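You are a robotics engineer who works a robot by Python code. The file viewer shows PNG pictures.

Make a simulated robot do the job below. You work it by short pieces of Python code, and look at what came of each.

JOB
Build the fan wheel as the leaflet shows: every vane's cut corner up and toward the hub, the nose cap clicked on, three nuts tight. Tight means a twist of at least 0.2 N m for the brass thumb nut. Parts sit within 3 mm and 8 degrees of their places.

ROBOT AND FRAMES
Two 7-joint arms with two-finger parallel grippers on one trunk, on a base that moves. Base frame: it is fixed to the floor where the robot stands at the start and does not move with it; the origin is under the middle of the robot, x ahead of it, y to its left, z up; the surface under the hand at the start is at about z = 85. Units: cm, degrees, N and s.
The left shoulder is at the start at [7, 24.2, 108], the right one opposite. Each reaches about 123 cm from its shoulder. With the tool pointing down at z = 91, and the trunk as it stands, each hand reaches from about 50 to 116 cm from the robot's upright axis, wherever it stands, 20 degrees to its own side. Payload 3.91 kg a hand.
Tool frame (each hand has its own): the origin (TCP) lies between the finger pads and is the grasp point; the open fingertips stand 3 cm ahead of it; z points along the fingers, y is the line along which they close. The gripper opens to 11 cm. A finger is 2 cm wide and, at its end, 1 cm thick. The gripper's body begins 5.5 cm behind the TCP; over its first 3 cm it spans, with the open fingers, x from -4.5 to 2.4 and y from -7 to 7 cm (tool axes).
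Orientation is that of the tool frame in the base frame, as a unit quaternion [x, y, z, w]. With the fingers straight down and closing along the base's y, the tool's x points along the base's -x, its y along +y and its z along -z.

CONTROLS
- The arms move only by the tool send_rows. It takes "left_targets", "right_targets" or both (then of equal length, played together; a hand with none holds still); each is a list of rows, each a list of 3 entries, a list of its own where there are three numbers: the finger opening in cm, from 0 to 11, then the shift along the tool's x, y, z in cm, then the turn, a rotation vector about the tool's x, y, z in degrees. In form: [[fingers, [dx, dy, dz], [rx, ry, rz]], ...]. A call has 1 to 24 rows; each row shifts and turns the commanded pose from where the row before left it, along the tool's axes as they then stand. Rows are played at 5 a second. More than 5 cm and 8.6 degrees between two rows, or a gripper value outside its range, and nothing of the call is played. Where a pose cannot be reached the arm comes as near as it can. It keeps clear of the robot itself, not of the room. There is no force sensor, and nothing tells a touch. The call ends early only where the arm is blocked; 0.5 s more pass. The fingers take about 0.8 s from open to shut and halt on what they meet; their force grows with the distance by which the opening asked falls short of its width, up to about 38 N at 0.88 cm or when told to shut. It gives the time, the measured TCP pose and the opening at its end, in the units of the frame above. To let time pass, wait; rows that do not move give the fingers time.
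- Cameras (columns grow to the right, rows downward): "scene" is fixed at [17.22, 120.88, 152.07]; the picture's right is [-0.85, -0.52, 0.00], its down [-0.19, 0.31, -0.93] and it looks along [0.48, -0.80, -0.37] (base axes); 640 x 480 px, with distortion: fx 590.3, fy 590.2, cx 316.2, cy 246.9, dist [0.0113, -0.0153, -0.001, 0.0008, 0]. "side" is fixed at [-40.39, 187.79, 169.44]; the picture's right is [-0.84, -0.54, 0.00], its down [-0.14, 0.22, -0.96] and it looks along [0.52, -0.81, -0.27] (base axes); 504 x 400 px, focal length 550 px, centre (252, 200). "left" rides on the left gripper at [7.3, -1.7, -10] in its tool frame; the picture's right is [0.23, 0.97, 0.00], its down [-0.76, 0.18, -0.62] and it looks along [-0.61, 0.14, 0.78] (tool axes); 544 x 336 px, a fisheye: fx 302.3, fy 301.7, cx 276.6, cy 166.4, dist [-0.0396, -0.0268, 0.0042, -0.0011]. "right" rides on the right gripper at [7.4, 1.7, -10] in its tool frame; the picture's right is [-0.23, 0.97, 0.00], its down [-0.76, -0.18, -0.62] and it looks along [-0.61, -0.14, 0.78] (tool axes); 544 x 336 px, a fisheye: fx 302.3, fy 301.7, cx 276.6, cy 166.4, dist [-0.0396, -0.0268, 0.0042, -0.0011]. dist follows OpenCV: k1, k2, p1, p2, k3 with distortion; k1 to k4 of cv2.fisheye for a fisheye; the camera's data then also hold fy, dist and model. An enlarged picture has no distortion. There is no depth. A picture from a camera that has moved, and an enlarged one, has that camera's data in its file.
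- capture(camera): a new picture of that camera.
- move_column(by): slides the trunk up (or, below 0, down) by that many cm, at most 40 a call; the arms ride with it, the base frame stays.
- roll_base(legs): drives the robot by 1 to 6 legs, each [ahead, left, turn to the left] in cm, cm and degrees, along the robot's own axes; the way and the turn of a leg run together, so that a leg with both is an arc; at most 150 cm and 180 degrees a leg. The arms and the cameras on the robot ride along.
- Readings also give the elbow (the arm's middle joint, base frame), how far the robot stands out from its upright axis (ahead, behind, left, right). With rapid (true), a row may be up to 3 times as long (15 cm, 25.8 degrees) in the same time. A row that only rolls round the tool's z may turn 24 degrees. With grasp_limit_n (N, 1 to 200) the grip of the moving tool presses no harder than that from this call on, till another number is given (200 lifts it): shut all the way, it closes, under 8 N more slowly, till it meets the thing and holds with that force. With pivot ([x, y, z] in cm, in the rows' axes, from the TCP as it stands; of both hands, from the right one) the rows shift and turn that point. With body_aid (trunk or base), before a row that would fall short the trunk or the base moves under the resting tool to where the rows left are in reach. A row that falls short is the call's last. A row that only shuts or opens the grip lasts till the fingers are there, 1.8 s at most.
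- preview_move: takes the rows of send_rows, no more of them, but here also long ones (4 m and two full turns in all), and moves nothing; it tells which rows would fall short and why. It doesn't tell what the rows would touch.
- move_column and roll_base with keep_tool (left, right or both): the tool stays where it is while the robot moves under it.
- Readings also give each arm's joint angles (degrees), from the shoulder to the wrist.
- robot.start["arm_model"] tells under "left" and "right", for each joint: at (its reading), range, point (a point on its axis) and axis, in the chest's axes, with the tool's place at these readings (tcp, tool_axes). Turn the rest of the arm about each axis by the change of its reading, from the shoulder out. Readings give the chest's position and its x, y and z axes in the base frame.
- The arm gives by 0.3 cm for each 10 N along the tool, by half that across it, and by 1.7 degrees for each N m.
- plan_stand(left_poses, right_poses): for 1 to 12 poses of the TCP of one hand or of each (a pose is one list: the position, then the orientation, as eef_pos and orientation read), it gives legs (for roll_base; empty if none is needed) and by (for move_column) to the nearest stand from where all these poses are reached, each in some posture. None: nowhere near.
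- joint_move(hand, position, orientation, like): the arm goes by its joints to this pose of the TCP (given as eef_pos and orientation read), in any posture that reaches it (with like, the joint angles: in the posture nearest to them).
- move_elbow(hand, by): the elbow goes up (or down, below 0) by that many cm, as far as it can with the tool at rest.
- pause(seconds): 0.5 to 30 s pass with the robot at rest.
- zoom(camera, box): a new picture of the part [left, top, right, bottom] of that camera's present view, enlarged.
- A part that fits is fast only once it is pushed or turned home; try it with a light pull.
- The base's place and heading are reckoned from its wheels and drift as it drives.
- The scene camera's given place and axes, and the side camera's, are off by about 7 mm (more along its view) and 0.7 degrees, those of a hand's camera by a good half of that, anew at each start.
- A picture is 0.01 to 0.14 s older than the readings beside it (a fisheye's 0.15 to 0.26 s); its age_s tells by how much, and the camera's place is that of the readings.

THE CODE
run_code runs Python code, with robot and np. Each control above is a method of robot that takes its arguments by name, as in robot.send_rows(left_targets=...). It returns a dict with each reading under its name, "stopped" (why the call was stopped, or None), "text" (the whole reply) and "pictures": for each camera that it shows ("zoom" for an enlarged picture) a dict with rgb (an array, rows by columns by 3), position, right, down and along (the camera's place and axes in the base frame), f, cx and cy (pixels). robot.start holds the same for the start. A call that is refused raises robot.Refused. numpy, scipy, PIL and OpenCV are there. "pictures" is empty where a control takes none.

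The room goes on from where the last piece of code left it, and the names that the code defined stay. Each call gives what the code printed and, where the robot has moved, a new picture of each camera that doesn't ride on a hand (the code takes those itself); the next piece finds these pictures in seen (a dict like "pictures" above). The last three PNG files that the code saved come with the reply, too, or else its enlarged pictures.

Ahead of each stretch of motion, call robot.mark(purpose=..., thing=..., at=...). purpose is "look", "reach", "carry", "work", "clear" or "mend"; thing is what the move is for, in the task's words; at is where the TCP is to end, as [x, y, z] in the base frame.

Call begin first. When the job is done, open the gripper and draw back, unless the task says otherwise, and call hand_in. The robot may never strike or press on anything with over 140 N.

Request:
begin()

```text
The code runs in /workdir/runs/start0.
t: 0.0
left_eef_pos: [67.79, 55.91, 117.97]
left_orientation: [0.0, 1.0, -0.001, 0.0]
left_grip_width: 10.99
left_joint angles: [-15.4, 122.7, 22.4, 98.4, 121.5, -88.9, 19.0]
left_elbow: [18.39, 69.29, 136.51]
right_eef_pos: [63.72, -7.56, 123.02]
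right_orientation: [0.0, 1.0, 0.0, -0.001]
right_grip_width: 11.02
right_joint angles: [103.1, 33.6, -66.2, 107.6, -68.8, 115.2, -98.9]
right_elbow: [52.29, -51.37, 120.04]
trunk travel left (down, up): [-52.5, 41.5]
robot x, y, heading: [0.13, -0.02, -0.2]
stands out: [72.7, 27.0, 78.8, 60.1]
chest position: [0.78, 0.39, 107.93]
chest axes: [[1.0, 0.0, -0.0083], [0.0, 1.0, -0.0025], [0.0083, 0.0025, 1.0]]
at 0 s; pictures: scene, side
```

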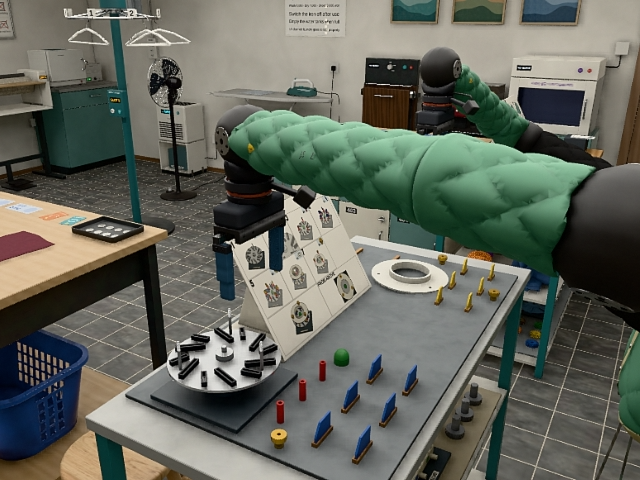

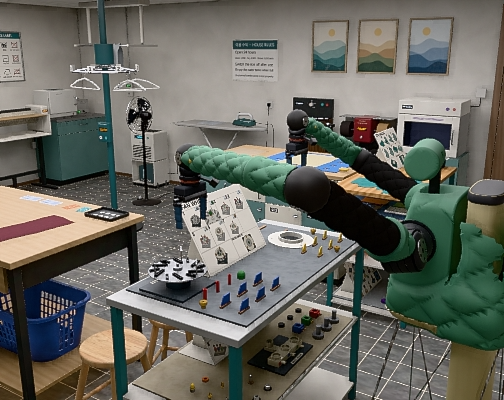

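```python
from PIL import Image
import json
def save(p,name,scale=1):
    im=Image.fromarray(p['rgb'])
    if scale!=1: im=im.resize((int(im.width*scale),int(im.height*scale)),Image.LANCZOS)
    im.save(name)
print(robot.start.keys())
print(robot.start['arm_model'])
L0=robot.capture(camera='left')['pictures']['left']
R0=robot.capture(camera='right')['pictures']['right']
save(L0,'L0.png',2);save(R0,'R0.png',2)
z=robot.zoom(camera='scene',box=[225,180,385,370])
print(z['pictures'].keys())
Z=z['pictures']['zoom']
print({k:v for k,v in Z.items() if k!='rgb'},Z['rgb'].shape)
print({k:v for k,v in L0.items() if k!='rgb'})
save(Z,'z0.png')
```

```text
dict_keys(['stopped', 'text', 't', 'left_eef_pos', 'left_orientation', 'left_grip_width', 'left_joint angles', 'left_elbow', 'right_eef_pos', 'right_orientation', 'right_grip_width', 'right_joint angles', 'right_elbow', 'trunk travel left (down, up)', 'robot x, y, heading', 'stands out', 'chest position', 'chest axes', 'pictures', 'arm_model'])
{'left': {'at': [-15.38, 122.73, 22.44, 98.38, 121.5, -88.89, 19.04], 'range': [[-66.0, 170.0], [-23.0, 147.0], [-147.0, 147.0], [2.0, 144.0], [-164.0, 164.0], [-115.0, 115.0], [-172.0, 172.0]], 'point': [[6.1, 15.32, 0.16], [6.1, 23.98, 0.18], [8.36, 37.61, 8.69], [17.25, 68.64, 28.82], [33.38, 66.39, 30.7], [65.46, 55.3, 30.53], [65.55, 55.32, 25.03]], 'axis': [[0.0, -1.0, -0.0025], [0.9663, 0.0007, -0.2572], [-0.1391, -0.8399, -0.5246], [0.1688, 0.5019, -0.8483], [-0.9451, 0.3267, 0.0052], [-0.3267, -0.9451, -0.0082], [-0.016, -0.0031, 0.9999]], 'slides': [False, False, False, False, False, False, False], 'tcp': [65.77, 55.36, 11.53], 'tool_axes': [[-0.9999, 0.0006, -0.016], [0.0006, 1.0, 0.0031], [0.016, 0.0031, -0.9999]]}, 'right': {'at': [103.05, 33.58, -66.16, 107.63, -68.82, 115.16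, -98.89], 'range': [[-66.0, 170.0], [-23.0, 147.0], [-147.0, 147.0], [2.0, 144.0], [-164.0, 164.0], [-115.0, 115.0], [-172.0, 172.0]], 'point': [[6.1, -15.85, 0.09], [6.1, -24.52, 0.06], [19.25, -33.5, 3.2], [51.38, -51.63, 12.44], [56.82, -38.47, 20.57], [61.35, -8.17, 35.19], [61.43, -8.15, 29.69]], 'axis': [[0.0, -1.0, -0.0025], [0.234, 0.0024, -0.9722], [0.81, -0.5535, 0.1935], [-0.4314, -0.3389, 0.8361], [0.1332, 0.8927, 0.4305], [-0.9879, 0.1546, -0.0149], [0.0157, 0.0036, -0.9999]], 'slides': [False, False, False, False, False, False, False], 'tcp': [61.64, -8.1, 16.19], 'tool_axes': [[-0.9999, 0.0001, -0.0157], [0.0001, 1.0, 0.0036], [0.0157, 0.0036, -0.9999]]}}
dict_keys(['zoom'])
{'position': array([ 17.22, 120.88, 152.07]), 'right': array([-0.8545, -0.5195,  0.    ]), 'down': array([-0.1897,  0.3121, -0.9309]), 'along': array([ 0.4836, -0.7954, -0.3652]), 'f': 1491.1, 'cx': 348.2, 'cy': 168.8, 'age_s': 0.078} (480, 640, 3)
{'position': array([ 60.34,  54.36, 127.98]), 'right': array([-2.272e-01,  9.739e-01, -6.000e-04]), 'down': array([0.7621, 0.1782, 0.6224]), 'along': array([ 0.6063,  0.141 , -0.7827]), 'f': 302.3, 'cx': 276.6, 'cy': 166.4, 'fy': 301.7, 'dist': array([-0.0396, -0.0268,  0.0042, -0.0011]), 'model': 'fisheye', 'age_s': 0.223}
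at 0 s; pictures: L0.png, R0.png, z0.png
```

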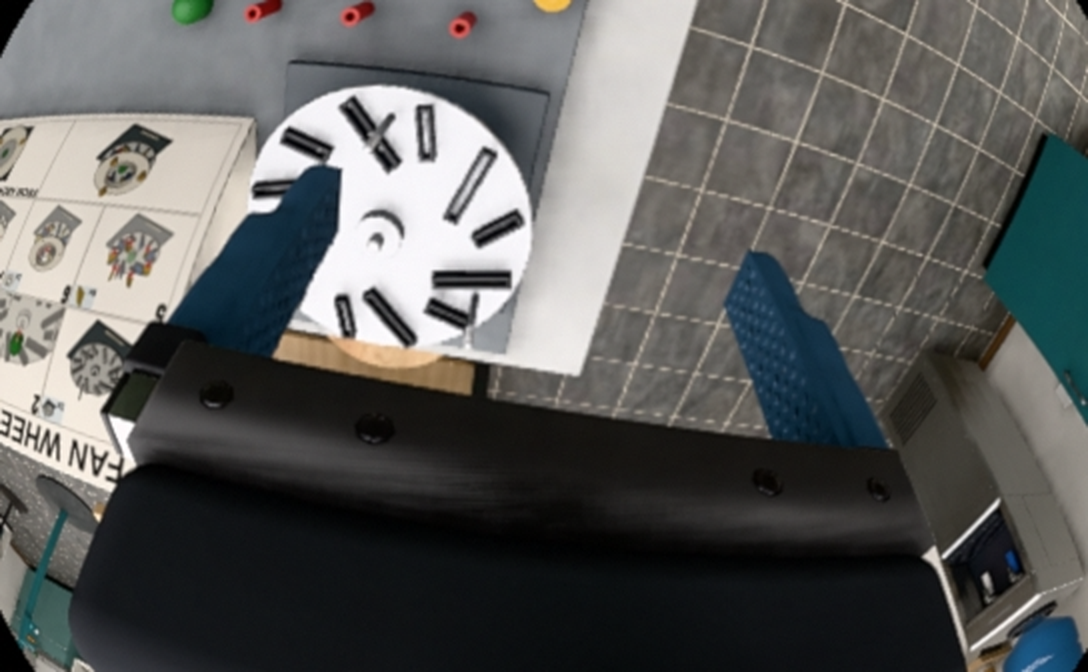

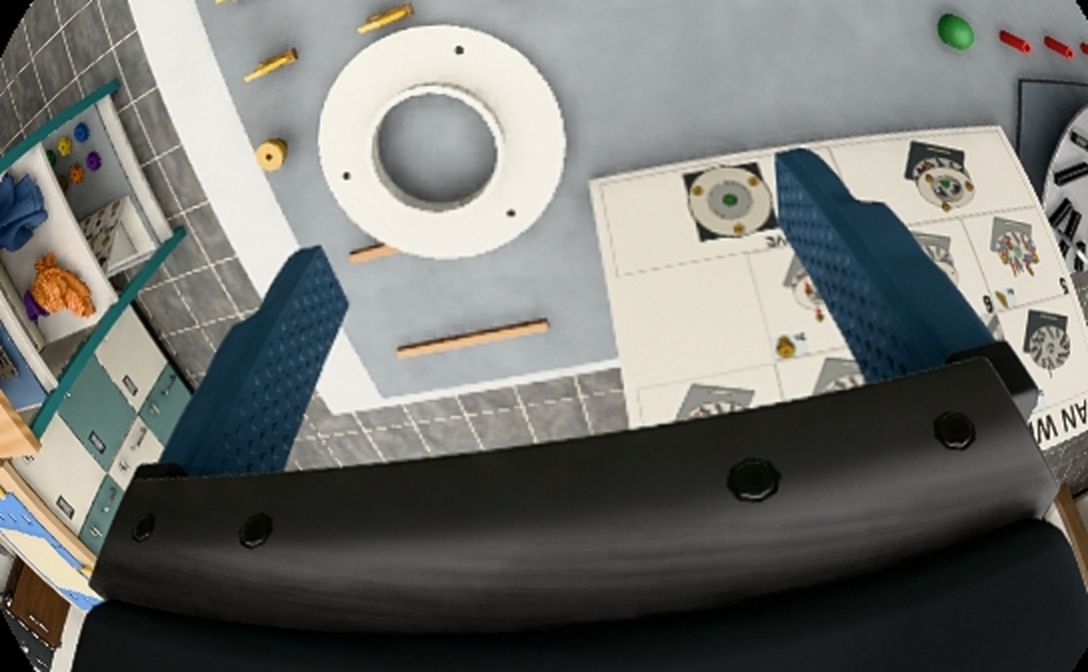

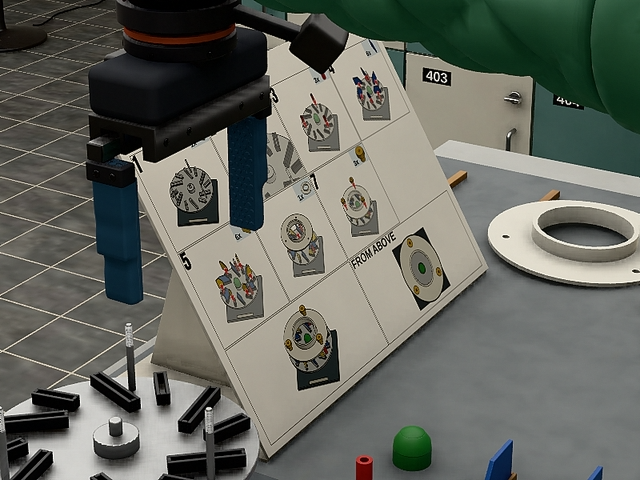

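```python
def zoom(cam,box,name=None,scale=1):
    Z=robot.zoom(camera=cam,box=box)['pictures']['zoom']
    if name: save(Z,name,scale)
    return Z
Z1=zoom('scene',[280,190,360,250],'z1.png',1.6)
Z2=zoom('scene',[235,225,335,300],'z2.png',1.6)
Z3=zoom('side',[195,180,275,280],'z3.png',2)
print(Z1['rgb'].shape,Z3['rgb'].shape)
```

```text
(480, 640, 3) (400, 504, 3)
at 0 s; pictures: z1.png, z2.png, z3.png
```

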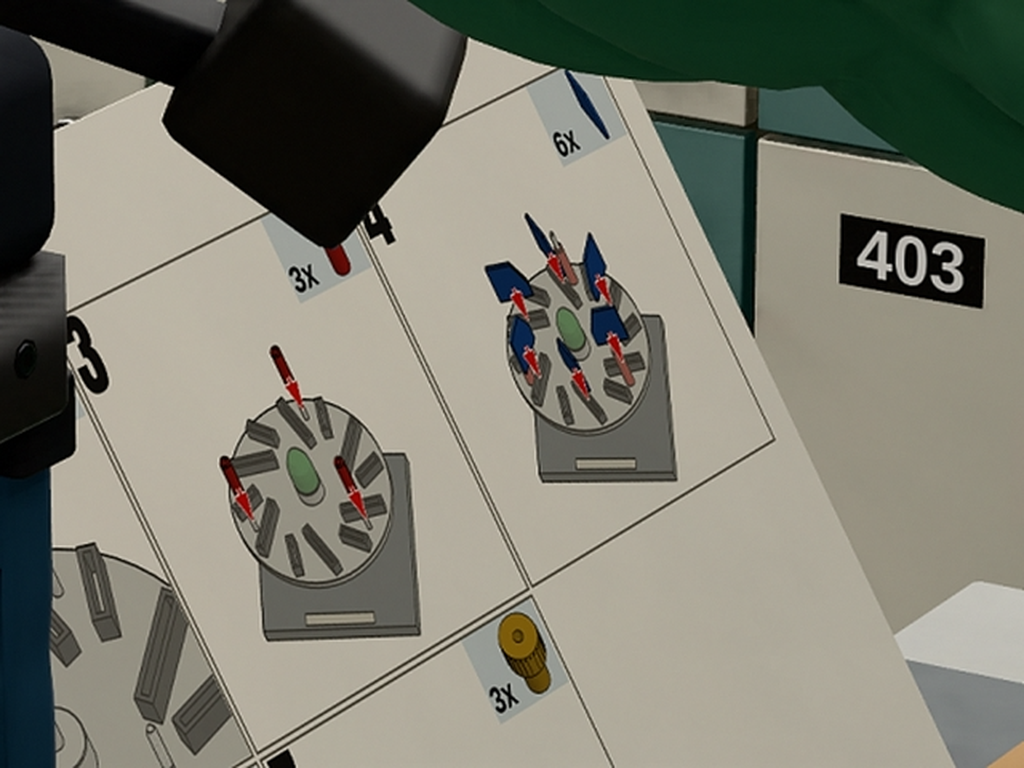

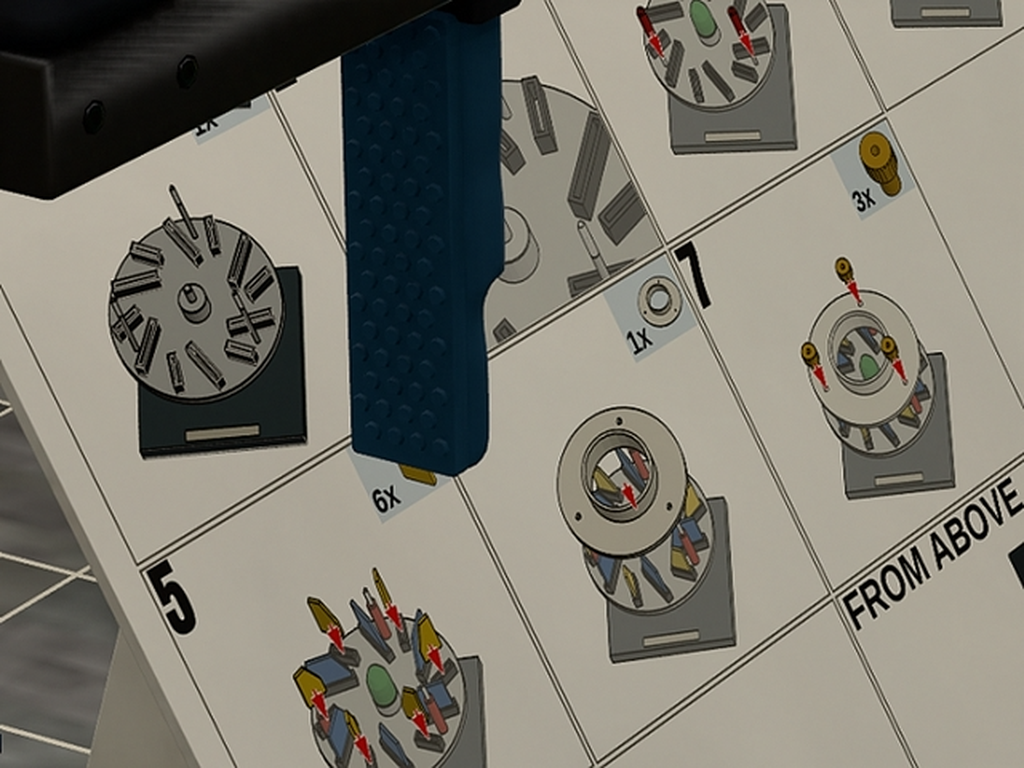

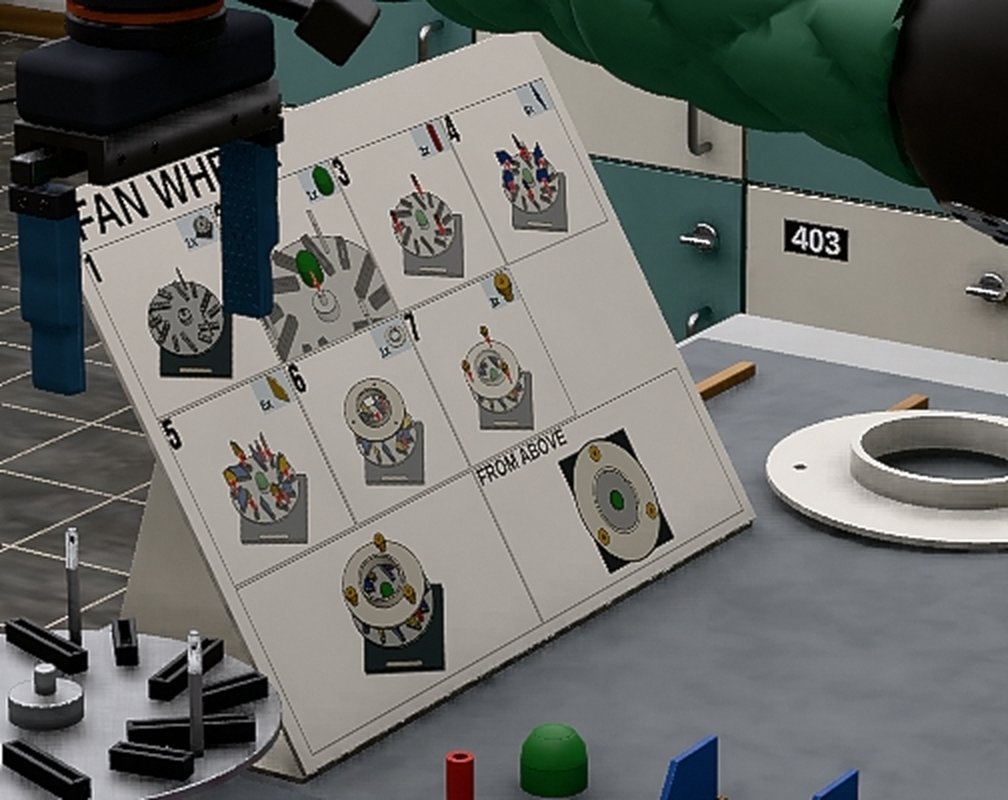

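```python
Za=zoom('scene',[160,300,290,400],'za.png',1.8)
Zb=zoom('scene',[260,340,430,470],'zb.png',1.8)
Zc=zoom('scene',[365,235,515,325],'zc.png',1.8)
```

```text
at 0 s; pictures: za.png, zb.png, zc.png
```

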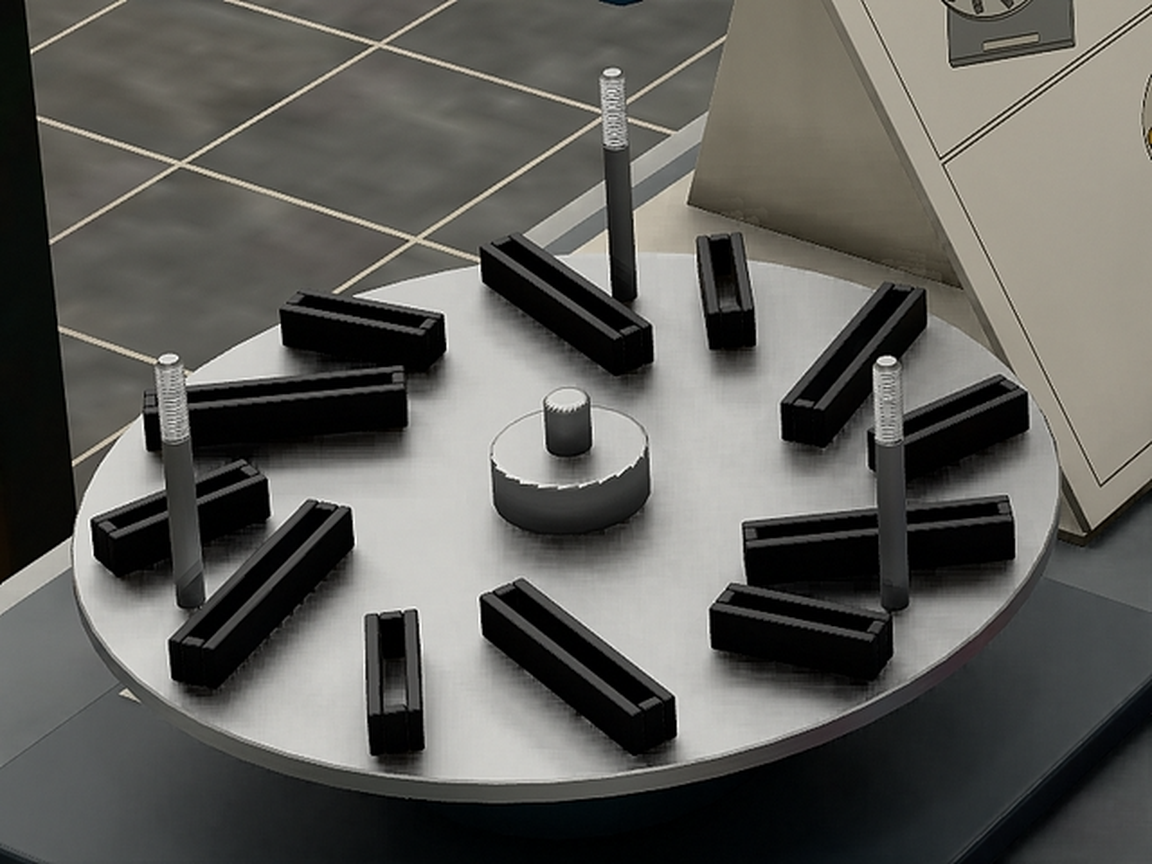

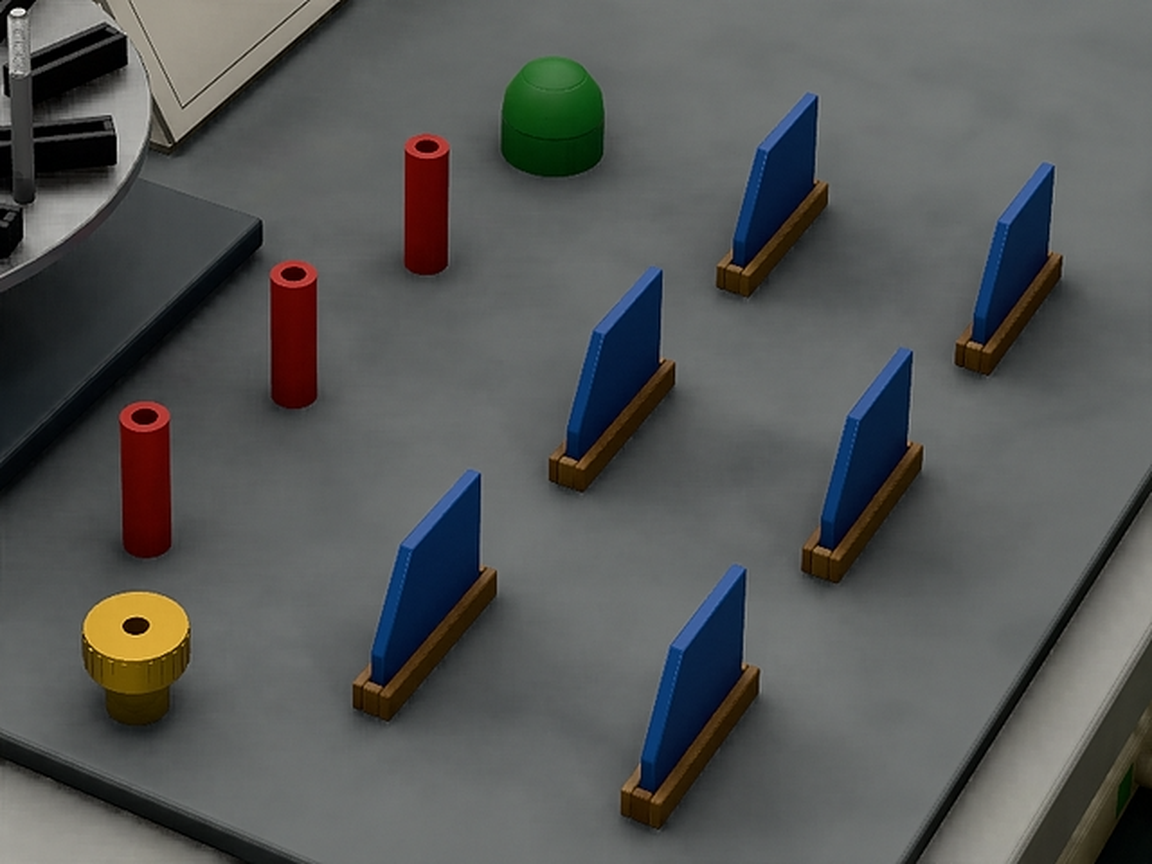

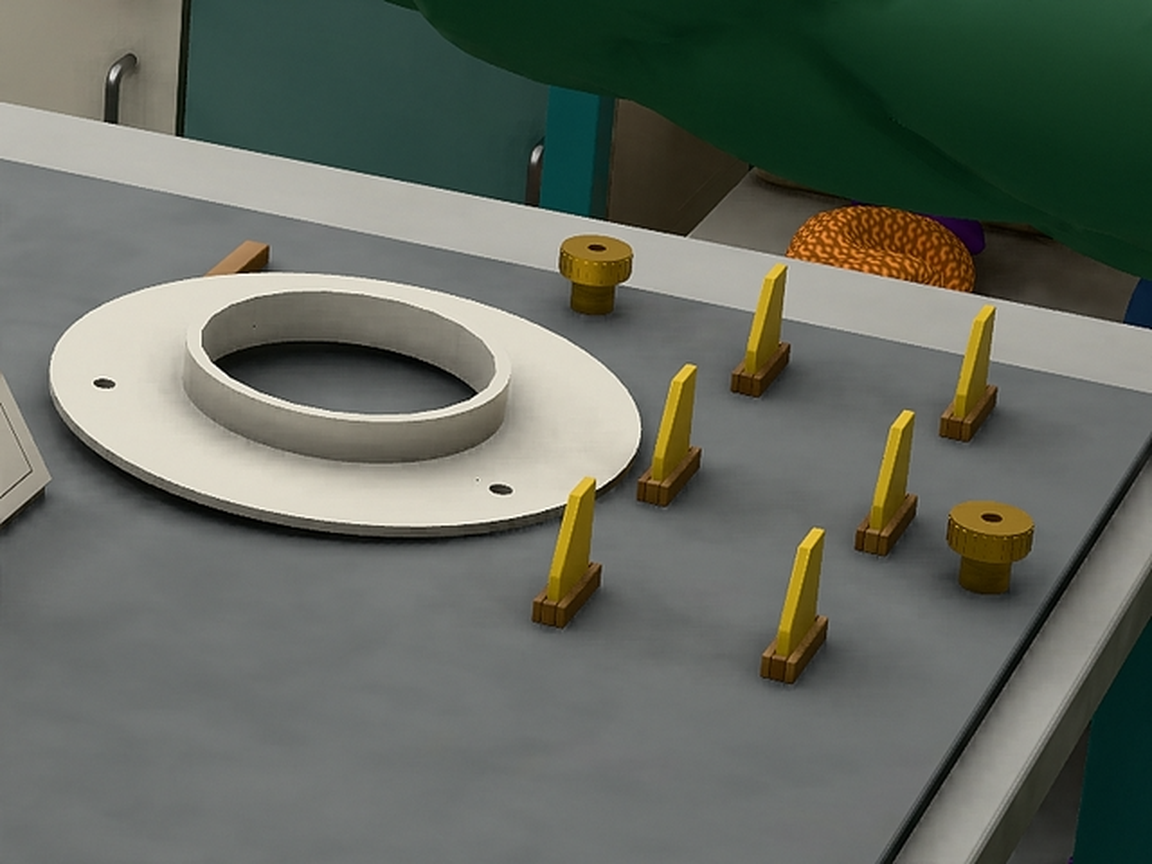

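```python
import cv2, pickle
from scipy.spatial.transform import Rotation as Rot
Sa=zoom('side',[135,240,225,310],'sa.png',2.2)
La=zoom('left',[115,30,285,190],'la.png',2)
print({k:v for k,v in La.items() if k!='rgb'},La['rgb'].shape)
Ra=zoom('right',[100,0,300,150],'ra.png',2)
print({k:v for k,v in Ra.items() if k!='rgb'},Ra['rgb'].shape)
```

```text
{'position': array([ 60.34,  54.36, 127.98]), 'right': array([-2.272e-01,  9.739e-01, -6.000e-04]), 'down': array([0.7621, 0.1782, 0.6224]), 'along': array([ 0.6063,  0.141 , -0.7827]), 'f': 778.0, 'cx': 520.4, 'cy': 457.5, 'age_s': 0.223} (544, 544, 3)
{'position': array([ 56.33,  -5.59, 133.04]), 'right': array([ 0.2258,  0.9741, -0.0014]), 'down': array([ 0.7629, -0.1759,  0.6221]), 'along': array([ 0.6058, -0.1415, -0.7829]), 'f': 608.7, 'cx': 490.1, 'cy': 519.9, 'age_s': 0.224} (544, 544, 3)
at 0 s; pictures: sa.png, la.png, ra.png
```

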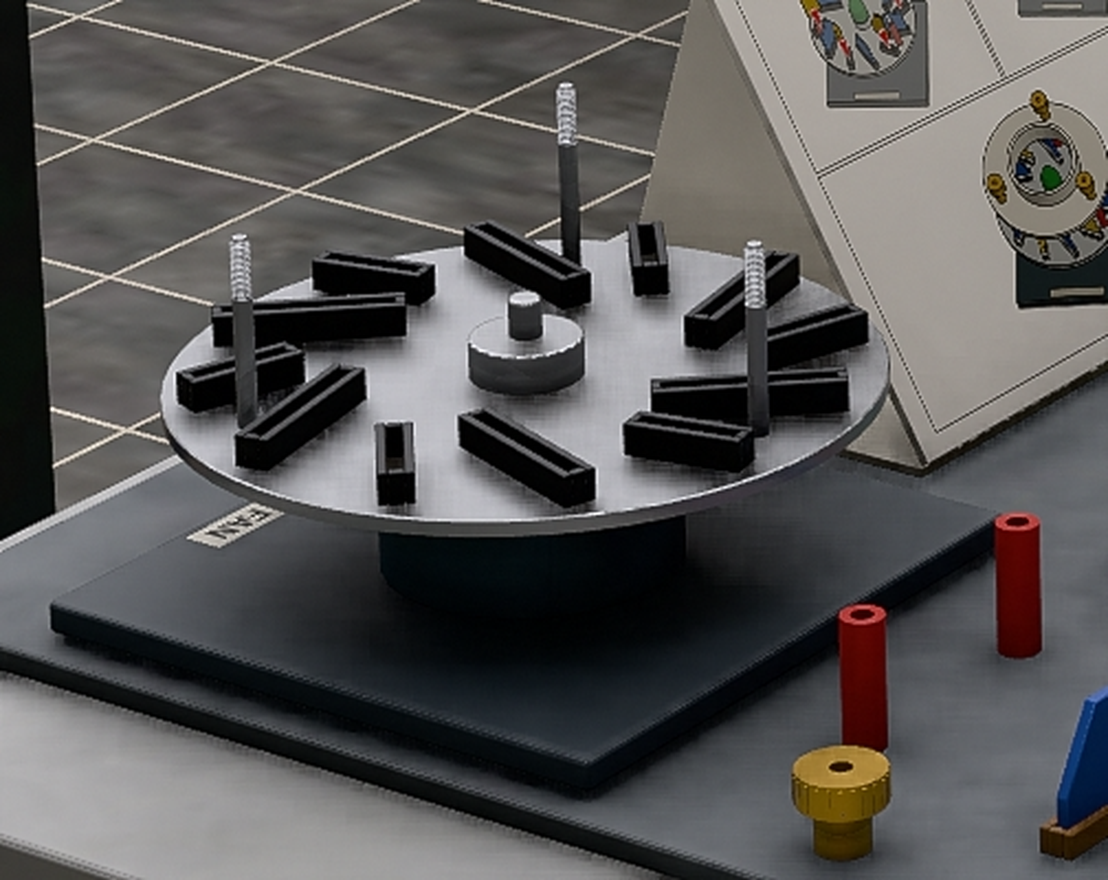

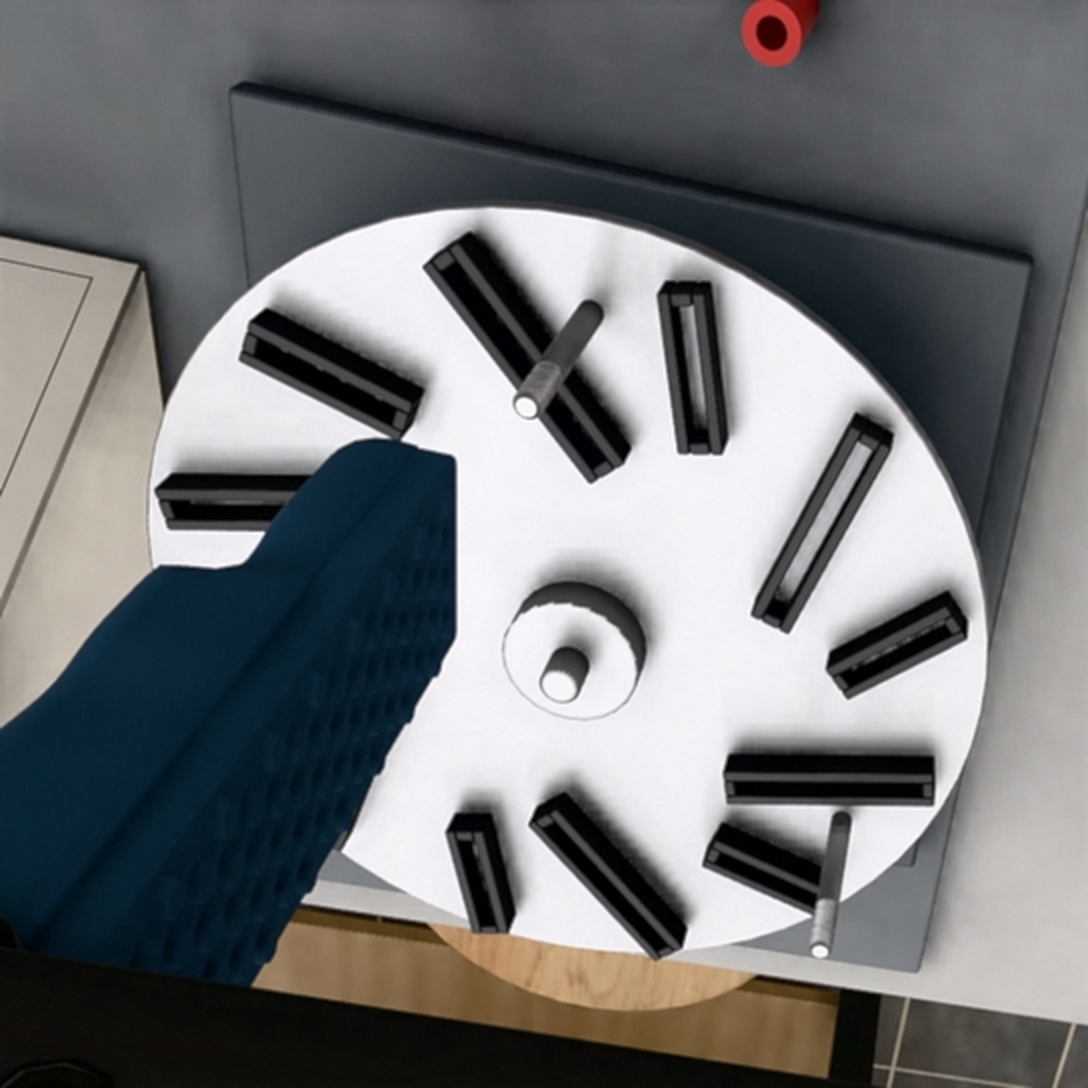

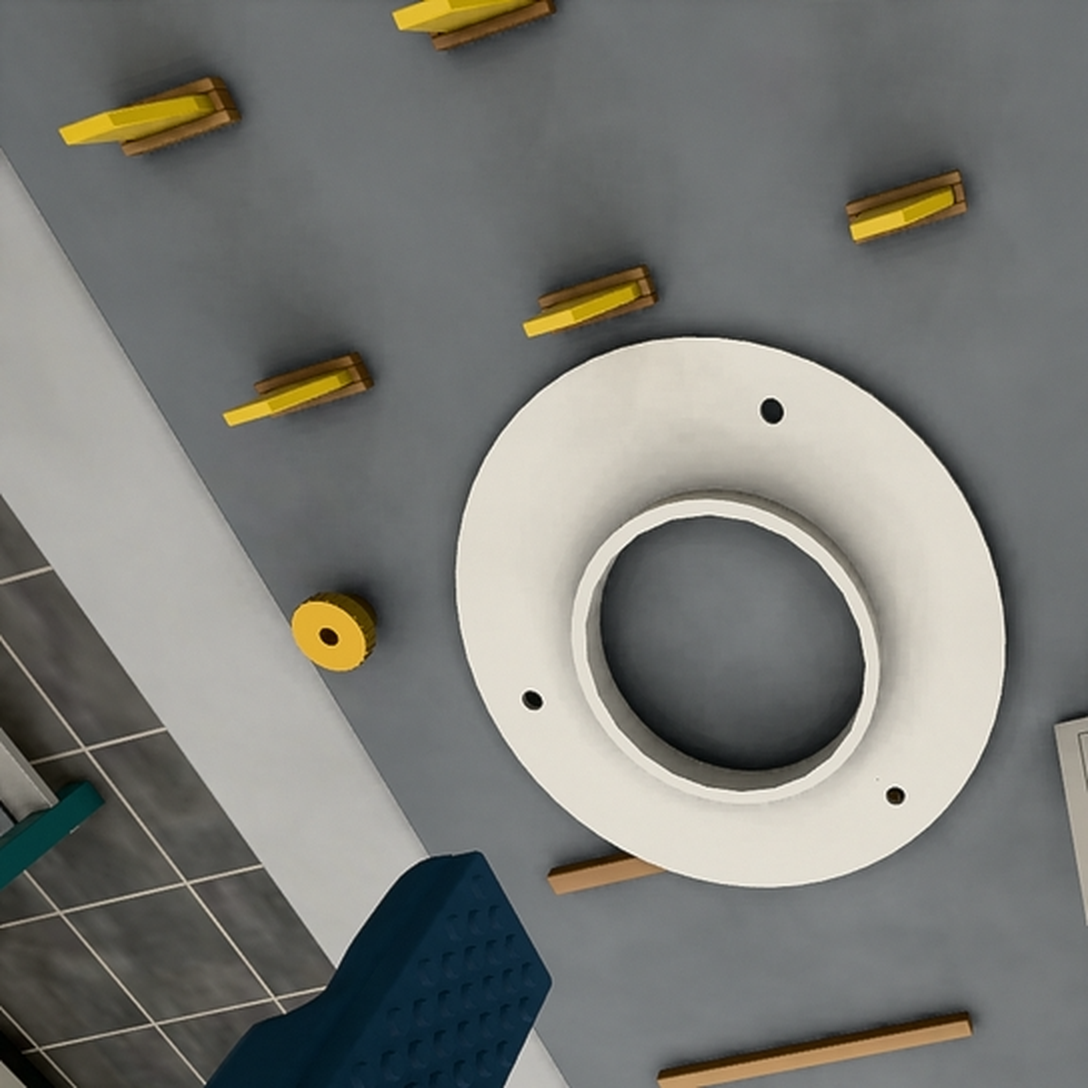

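```python
from scipy.optimize import least_squares
def camR(p): # columns: right, down, along
    M=np.stack([p['right'],p['down'],p['along']],1).astype(float)
    U,_,Vt=np.linalg.svd(M); return U@Vt
def ray(p,uv,s=1):
    u=(uv[0]+0.5)/s-0.5; v=(uv[1]+0.5)/s-0.5
    d=np.array([(u-p['cx'])/p['f'],(v-p['cy'])/p['f'],1.0])
    d=camR(p)@d
    return np.array(p['position'],float),d/np.linalg.norm(d)
def tri(rs):
    A=np.zeros((3,3));b=np.zeros(3)
    for o,d in rs:
        P=np.eye(3)-np.outer(d,d);A+=P;b+=P@o
    x=np.linalg.solve(A,b)
    return x,[round(float(np.linalg.norm(np.cross(x-o,d))),2) for o,d in rs]
def onz(r,z):
    o,d=r; return o+d*(z-o[2])/d[2]
np.set_printoptions(precision=3,suppress=True,linewidth=150)
print('A',tri([ray(Za,(168,358),1.8),ray(Sa,(238,237),2.2),ray(La,(820,950),2)]))
print('C',tri([ray(Za,(887,360),1.8),ray(Sa,(754,243),2.2),ray(La,(526,405),2)]))
print('B',tri([ray(Za,(612,72),1.8),ray(Sa,(566,86),2.2)]))
print('hub',tri([ray(Za,(567,398),1.8),ray(Sa,(524,298),2.2),ray(La,(560,684),2)]))
print('Cbase',tri([ray(Za,(895,603),1.8),ray(La,(592,312),2)]))
print('sp1',tri([ray(Zb,(145,415),1.8),ray(Sa,(862,613),2.2),ray(La,(771,32),2)]))
print('nut far',tri([ray(Zc,(597,247),1.8),ray(Ra,(328,636),2)]))
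print('hole1',tri([ray(Zc,(501,489),1.8),ray(Ra,(772,410),2)]))
print('hole2',tri([ray(Zc,(104,383),1.8),ray(Ra,(896,796),2)]))
for nm,uv in dict(cap=(553,150),sp3=(427,264),sp2=(294,397),sp1=(147,545),nut=(138,708),v1=(372,712),v2=(640,818),v3=(568,484),v4=(822,575),v5=(735,290),v6=(973,368)).items():
    print(nm,onz(ray(Zb,uv,1.8),85.5))
print(robot.start['text'][:1500])
```

```text
A (array([85.962, 54.726, 98.056]), [0.48, 0.41, 0.14])
C (array([73.341, 47.129, 98.081]), [0.41, 0.38, 0.08])
B (array([83.707, 42.992, 99.763]), [0.34, 0.34])
hub (array([81.808, 47.329, 94.626]), [0.46, 0.38, 0.09])
Cbase (array([73.785, 46.926, 91.517]), [0.05, 0.05])
sp1 (array([67.534, 49.985, 89.145]), [0.44, 0.41, 0.1])
nut far (array([ 67.622, -33.534,  87.145]), [0.57, 0.57])
hole1 (array([ 64.194, -14.82 ,  85.496]), [0.47, 0.47])
hole2 (array([ 79.285, -14.564,  86.007]), [0.29, 0.29])
cap [67.048 28.917 85.5  ]
sp3 [67.243 36.23  85.5  ]
sp2 [67.114 43.732 85.5  ]
sp1 [66.962 51.2   85.5  ]
nut [63.553 56.549 85.5  ]
v1 [58.487 53.641 85.5  ]
v2 [51.03  53.485 85.5  ]
v3 [58.686 43.155 85.5  ]
v4 [51.174 43.034 85.5  ]
v5 [58.879 32.692 85.5  ]
v6 [51.415 32.604 85.5  ]
t: 0.0
left_eef_pos: [67.79, 55.91, 117.97]
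left_orientation: [0.0, 1.0, -0.001, 0.0]
left_grip_width: 10.99
left_joint angles: [-15.4, 122.7, 22.4, 98.4, 121.5, -88.9, 19.0]
left_elbow: [18.39, 69.29, 136.51]
right_eef_pos: [63.72, -7.56, 123.02]
right_orientation: [0.0, 1.0, 0.0, -0.001]
right_grip_width: 11.02
right_joint angles: [103.1, 33.6, -66.2, 107.6, -68.8, 115.2, -98.9]
right_elbow: [52.29, -51.37, 120.04]
trunk travel left (down, up): [-52.5, 41.5]
robot x, y, heading: [0.13, -0.02, -0.2]
stands out: [72.7, 27.0, 78.8, 60.1]
chest position: [0.78, 0.39, 107.93]
chest axes: [[1.0, 0.0, -0.0083], [0.0, 1.0, -0.0025], [0.0083, 0.0025, 1.0]]
at 0 s; pictures: none, as the robot has not moved
```

```python
print('slot corner',tri([ray(Za,(1008,497),1.8),ray(La,(425,266),2)]))
print('slot corner',tri([ray(Za,(677,700),1.8),ray(La,(857,418),2)]), tri([ray(Za,(635,720),1.8),ray(La,(890,436),2)]))
c=np.array([81.8,47.3])
sl={'L1':[(440,258),(608,470)],'S1':[(684,293),(700,452)],'L2':[(872,426),(769,624)],'S2':[(958,620),(838,682)],'L3':[(935,790),(725,790)],'L4':[(670,950),(540,816)],'S0':[(246,343),(405,425)]}
for k,(a,b) in sl.items():
    A=onz(ray(La,a,2),92.5)[:2]-c;B=onz(ray(La,b,2),92.5)[:2]-c
    m=(A+B)/2;d=A-B
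    ph=np.degrees(np.arctan2(m[1],m[0]));al=np.degrees(np.arctan2(d[1],d[0]))
    print(k,'r',np.linalg.norm(m).round(2),'phi',ph.round(1),'dir',al.round(1),'rel',((al-ph+180)%360-180).round(1),'len',np.linalg.norm(d).round(2))
print('leaflet near bottom',tri([ray(Z3,(305,778),2),ray(Z,(268,458),1),ray(La,(137,263),2)]))
print('leaflet far bottom',tri([ray(Z3,(753,520),2),ray(Z,(487,270),1),ray(Ra,(1057,725),2)]))
def ony(r,y):
    o,d=r; return o+d*(y-o[1])/d[1]
for y in(-6,-4,-2): print('far top',ony(ray(Z3,(533,33),2),y))
for y in(33,34,35): print('near edge',ony(ray(Z3,(85,292),2),y),ony(ray(Z,(137,190),1),y))
```

```text
slot corner (array([73.25 , 43.503, 92.475]), [0.03, 0.03])
slot corner (array([74.506, 53.264, 92.497]), [0.09, 0.09]) (array([74.859, 54.104, 92.364]), [0.14, 0.14])
L1 r 6.99 phi -167.1 dir -136.4 rel 30.7 len 5.58
S1 r 7.81 phi 164.3 dir -169.1 rel 26.6 len 3.63
L2 r 7.02 phi 129.2 dir 163.2 rel 33.9 len 5.92
S2 r 8.03 phi 101.3 dir 132.5 rel 31.3 len 3.65
L3 r 7.48 phi 65.8 dir 103.2 rel 37.4 len 5.75
L4 r 7.85 phi 7.8 dir 44.0 rel 36.2 len 5.63
S0 r 8.09 phi -131.8 dir -108.2 rel 23.6 len 3.63
leaflet near bottom (array([77.349, 34.11 , 85.553]), [0.35, 0.41, 0.06])
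leaflet far bottom (array([77.706, -7.309, 85.65 ]), [0.41, 0.48, 0.16])
far top [ 90.872  -6.    112.064]
far top [ 89.517  -4.    112.656]
far top [ 88.162  -2.    113.248]
near edge [ 90.417  33.    107.43 ] [ 90.954  33.    105.711]
near edge [ 89.572  34.    107.831] [ 90.115  34.    106.239]
near edge [ 88.727  35.    108.232] [ 89.276  35.    106.766]
at 0 s; pictures: none, as the robot has not moved
```

```python
lib=r'''
import numpy as np, cv2
from scipy.spatial.transform import Rotation as Rot
from scipy.spatial import ConvexHull
from scipy.ndimage import map_coordinates, gaussian_filter
from scipy.optimize import least_squares
from PIL import Image, ImageDraw
def camR(p):
    M=np.stack([p['right'],p['down'],p['along']],1).astype(float)
    U,_,Vt=np.linalg.svd(M); return U@Vt
def campose(p,c=None):
    R=camR(p);o=np.array(p['position'],float)
    if c is not None:
        o=o+R@c[:3]; R=R@Rot.from_rotvec(np.radians(c[3:6])).as_matrix()
    return o,R
def proj(p,X,c=None):
    o,R=campose(p,c); Y=(np.atleast_2d(X)-o)@R
    if p.get('model')=='fisheye':
        r=np.hypot(Y[:,0],Y[:,1]);th=np.arctan2(r,Y[:,2]);k=p['dist']
        td=th*(1+k[0]*th**2+k[1]*th**4+k[2]*th**6+k[3]*th**8)
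        return np.stack([p['f']*td*Y[:,0]/r+p['cx'],p['fy']*td*Y[:,1]/r+p['cy']],1)
    return np.stack([p['f']*Y[:,0]/Y[:,2]+p['cx'],p['f']*Y[:,1]/Y[:,2]+p['cy']],1)
def cray(p,uv,s=1,c=None):
    o,R=campose(p,c)
    u=(uv[0]+0.5)/s-0.5; v=(uv[1]+0.5)/s-0.5
    if p.get('model')=='fisheye':
        K=np.array([[p['f'],0,p['cx']],[0,p['fy'],p['cy']],[0,0,1.]])
        a=cv2.fisheye.undistortPoints(np.array([[[u,v]]],float),K,np.array(p['dist'],float))[0,0]
        d=np.array([a[0],a[1],1.])
    else: d=np.array([(u-p['cx'])/p['f'],(v-p['cy'])/p['f'],1.0])
    d=R@d; return o,d/np.linalg.norm(d)
def u2(a): a=np.radians(a); return np.array([np.cos(a),np.sin(a),0.])
EZ=np.array([0,0,1.])
def slot_frames(W):
    out=[]
    C=np.array([W['cx'],W['cy'],W['z']])
    for k in range(6):
        ph=W['th']+60*k; out.append(('L%d'%k,C+W['rL']*u2(ph),ph+W['aL'],W['lL']))
    for k in range(6):
        ph=W['th']+W['dS']+60*k; out.append(('S%d'%k,C+W['rS']*u2(ph),ph+W['aS'],W['lS']))
    return out
def studs(W):
    C=np.array([W['cx'],W['cy'],W['z']])
    return [C+W['rP']*u2(W['th']+W['dP']+120*k) for k in range(3)]
def boxc(c,a,L,Wd,H):
    e=u2(a);n=u2(a+90)
    return np.array([c+i*e*L/2+j*n*Wd/2+k*H*EZ for i in(-1,1) for j in(-1,1) for k in(0,1)])
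def find_edge(g,P,N,w,pol,step=0.5):
    # g grey image, P points, N outward normals; pol +1: outside brighter
    t=np.arange(-w,w+1e-6,step)
    T=np.stack([-N[:,1],N[:,0]],1)
    V=0
    for s in(-1,0,1):
        S=P[:,None,:]+t[None,:,None]*N[:,None,:]+s*T[:,None,:]
        V=V+map_coordinates(g,[S[...,1],S[...,0]],order=1,mode='nearest')/3
    G=np.gradient(V,step,axis=1)
    G=G*pol if pol else np.abs(G)
    i=np.argmax(G[:,1:-1],1)+1;r=np.arange(len(P))
    # centroid of the peak
    off=np.zeros(len(P))
    for j in r:
        m=G[j,i[j]];a=i[j];b=i[j]
        while a>0 and G[j,a-1]>0.4*m and G[j,a-1]<=G[j,a]*1.05:a-=1
        while b<len(t)-1 and G[j,b+1]>0.4*m and G[j,b+1]<=G[j,b]*1.05:b+=1
        ww=np.maximum(G[j,a:b+1]-0.4*m,1e-9); off[j]=(ww*t[a:b+1]).sum()/ww.sum()
    inside=(P[:,0]>2)&(P[:,1]>2)&(P[:,0]<g.shape[1]-3)&(P[:,1]<g.shape[0]-3)
    return P+off[:,None]*N,G[r,i]*inside*((i>1)&(i<len(t)-2))
def grey(p,s=0.7): return gaussian_filter(p['rgb'].astype(float).mean(2),s)
def overlay(p,polys,name,scale=2,pts=None,crop=None):
    im=Image.fromarray(p['rgb']).resize((int(p['rgb'].shape[1]*scale),int(p['rgb'].shape[0]*scale)),Image.LANCZOS)
    d=ImageDraw.Draw(im)
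    for q in polys:
        q=(np.asarray(q)+0.5)*scale-0.5
        d.line([tuple(x) for x in q],fill=(255,0,255),width=1)
    if pts is not None:
        for x in (np.asarray(pts)+0.5)*scale-0.5: d.ellipse([x[0]-1,x[1]-1,x[0]+1,x[1]+1],fill=(0,255,0))
    if crop is not None: im=im.crop([int(v*scale) for v in crop])
    if name: im.save(name)
    return im
def circ(c,r,n=72):
    a=np.linspace(0,2*np.pi,n+1); return np.asarray(c)+r*np.stack([np.cos(a),np.sin(a),0*a],1)
def wheel_polys(p,W,c=None):
    out=[]
    for nm,cc,a,L in slot_frames(W):
        B=proj(p,boxc(cc,a,L,W['w'],W['h']),c)
        out.append(B[[1,3,7,5,1]]);h=ConvexHull(B).vertices;out.append(B[list(h)+[h[0]]])
    C=np.array([W['cx'],W['cy'],W['z']])
    out.append(proj(p,circ(C,W['R']),c))
    for s in studs(W):
        out.append(proj(p,np.array([s,s+W['hP']*EZ]),c));out.append(proj(p,circ(s,0.3,16),c));out.append(proj(p,circ(s+W['hP']*EZ,0.22,16),c))
    out.append(proj(p,circ(C,1.6),c));out.append(proj(p,circ(C+W['hH']*EZ,1.6),c));out.append(proj(p,circ(C+W['hN']*EZ,0.42),c))
    return out
'''
open('lib.py','w').write(lib);exec(lib)
W=dict(cx=82.2,cy=47.2,z=91.5,th=9.5,rL=7.35,aL=33,lL=5.75,dS=-24-2,rS=8.05,aS=28,lS=3.65,w=1.0,h=1.0,R=10.5,rP=8.5,dP=53,hP=6.55,hH=1.2,hN=2.7)
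W['dS']=34
overlay(La,wheel_polys(La,W),'o1.png',2);overlay(Za,wheel_polys(Za,W),'o2.png',1.8)
```

```text
at 0 s; pictures: o1.png, o2.png
```

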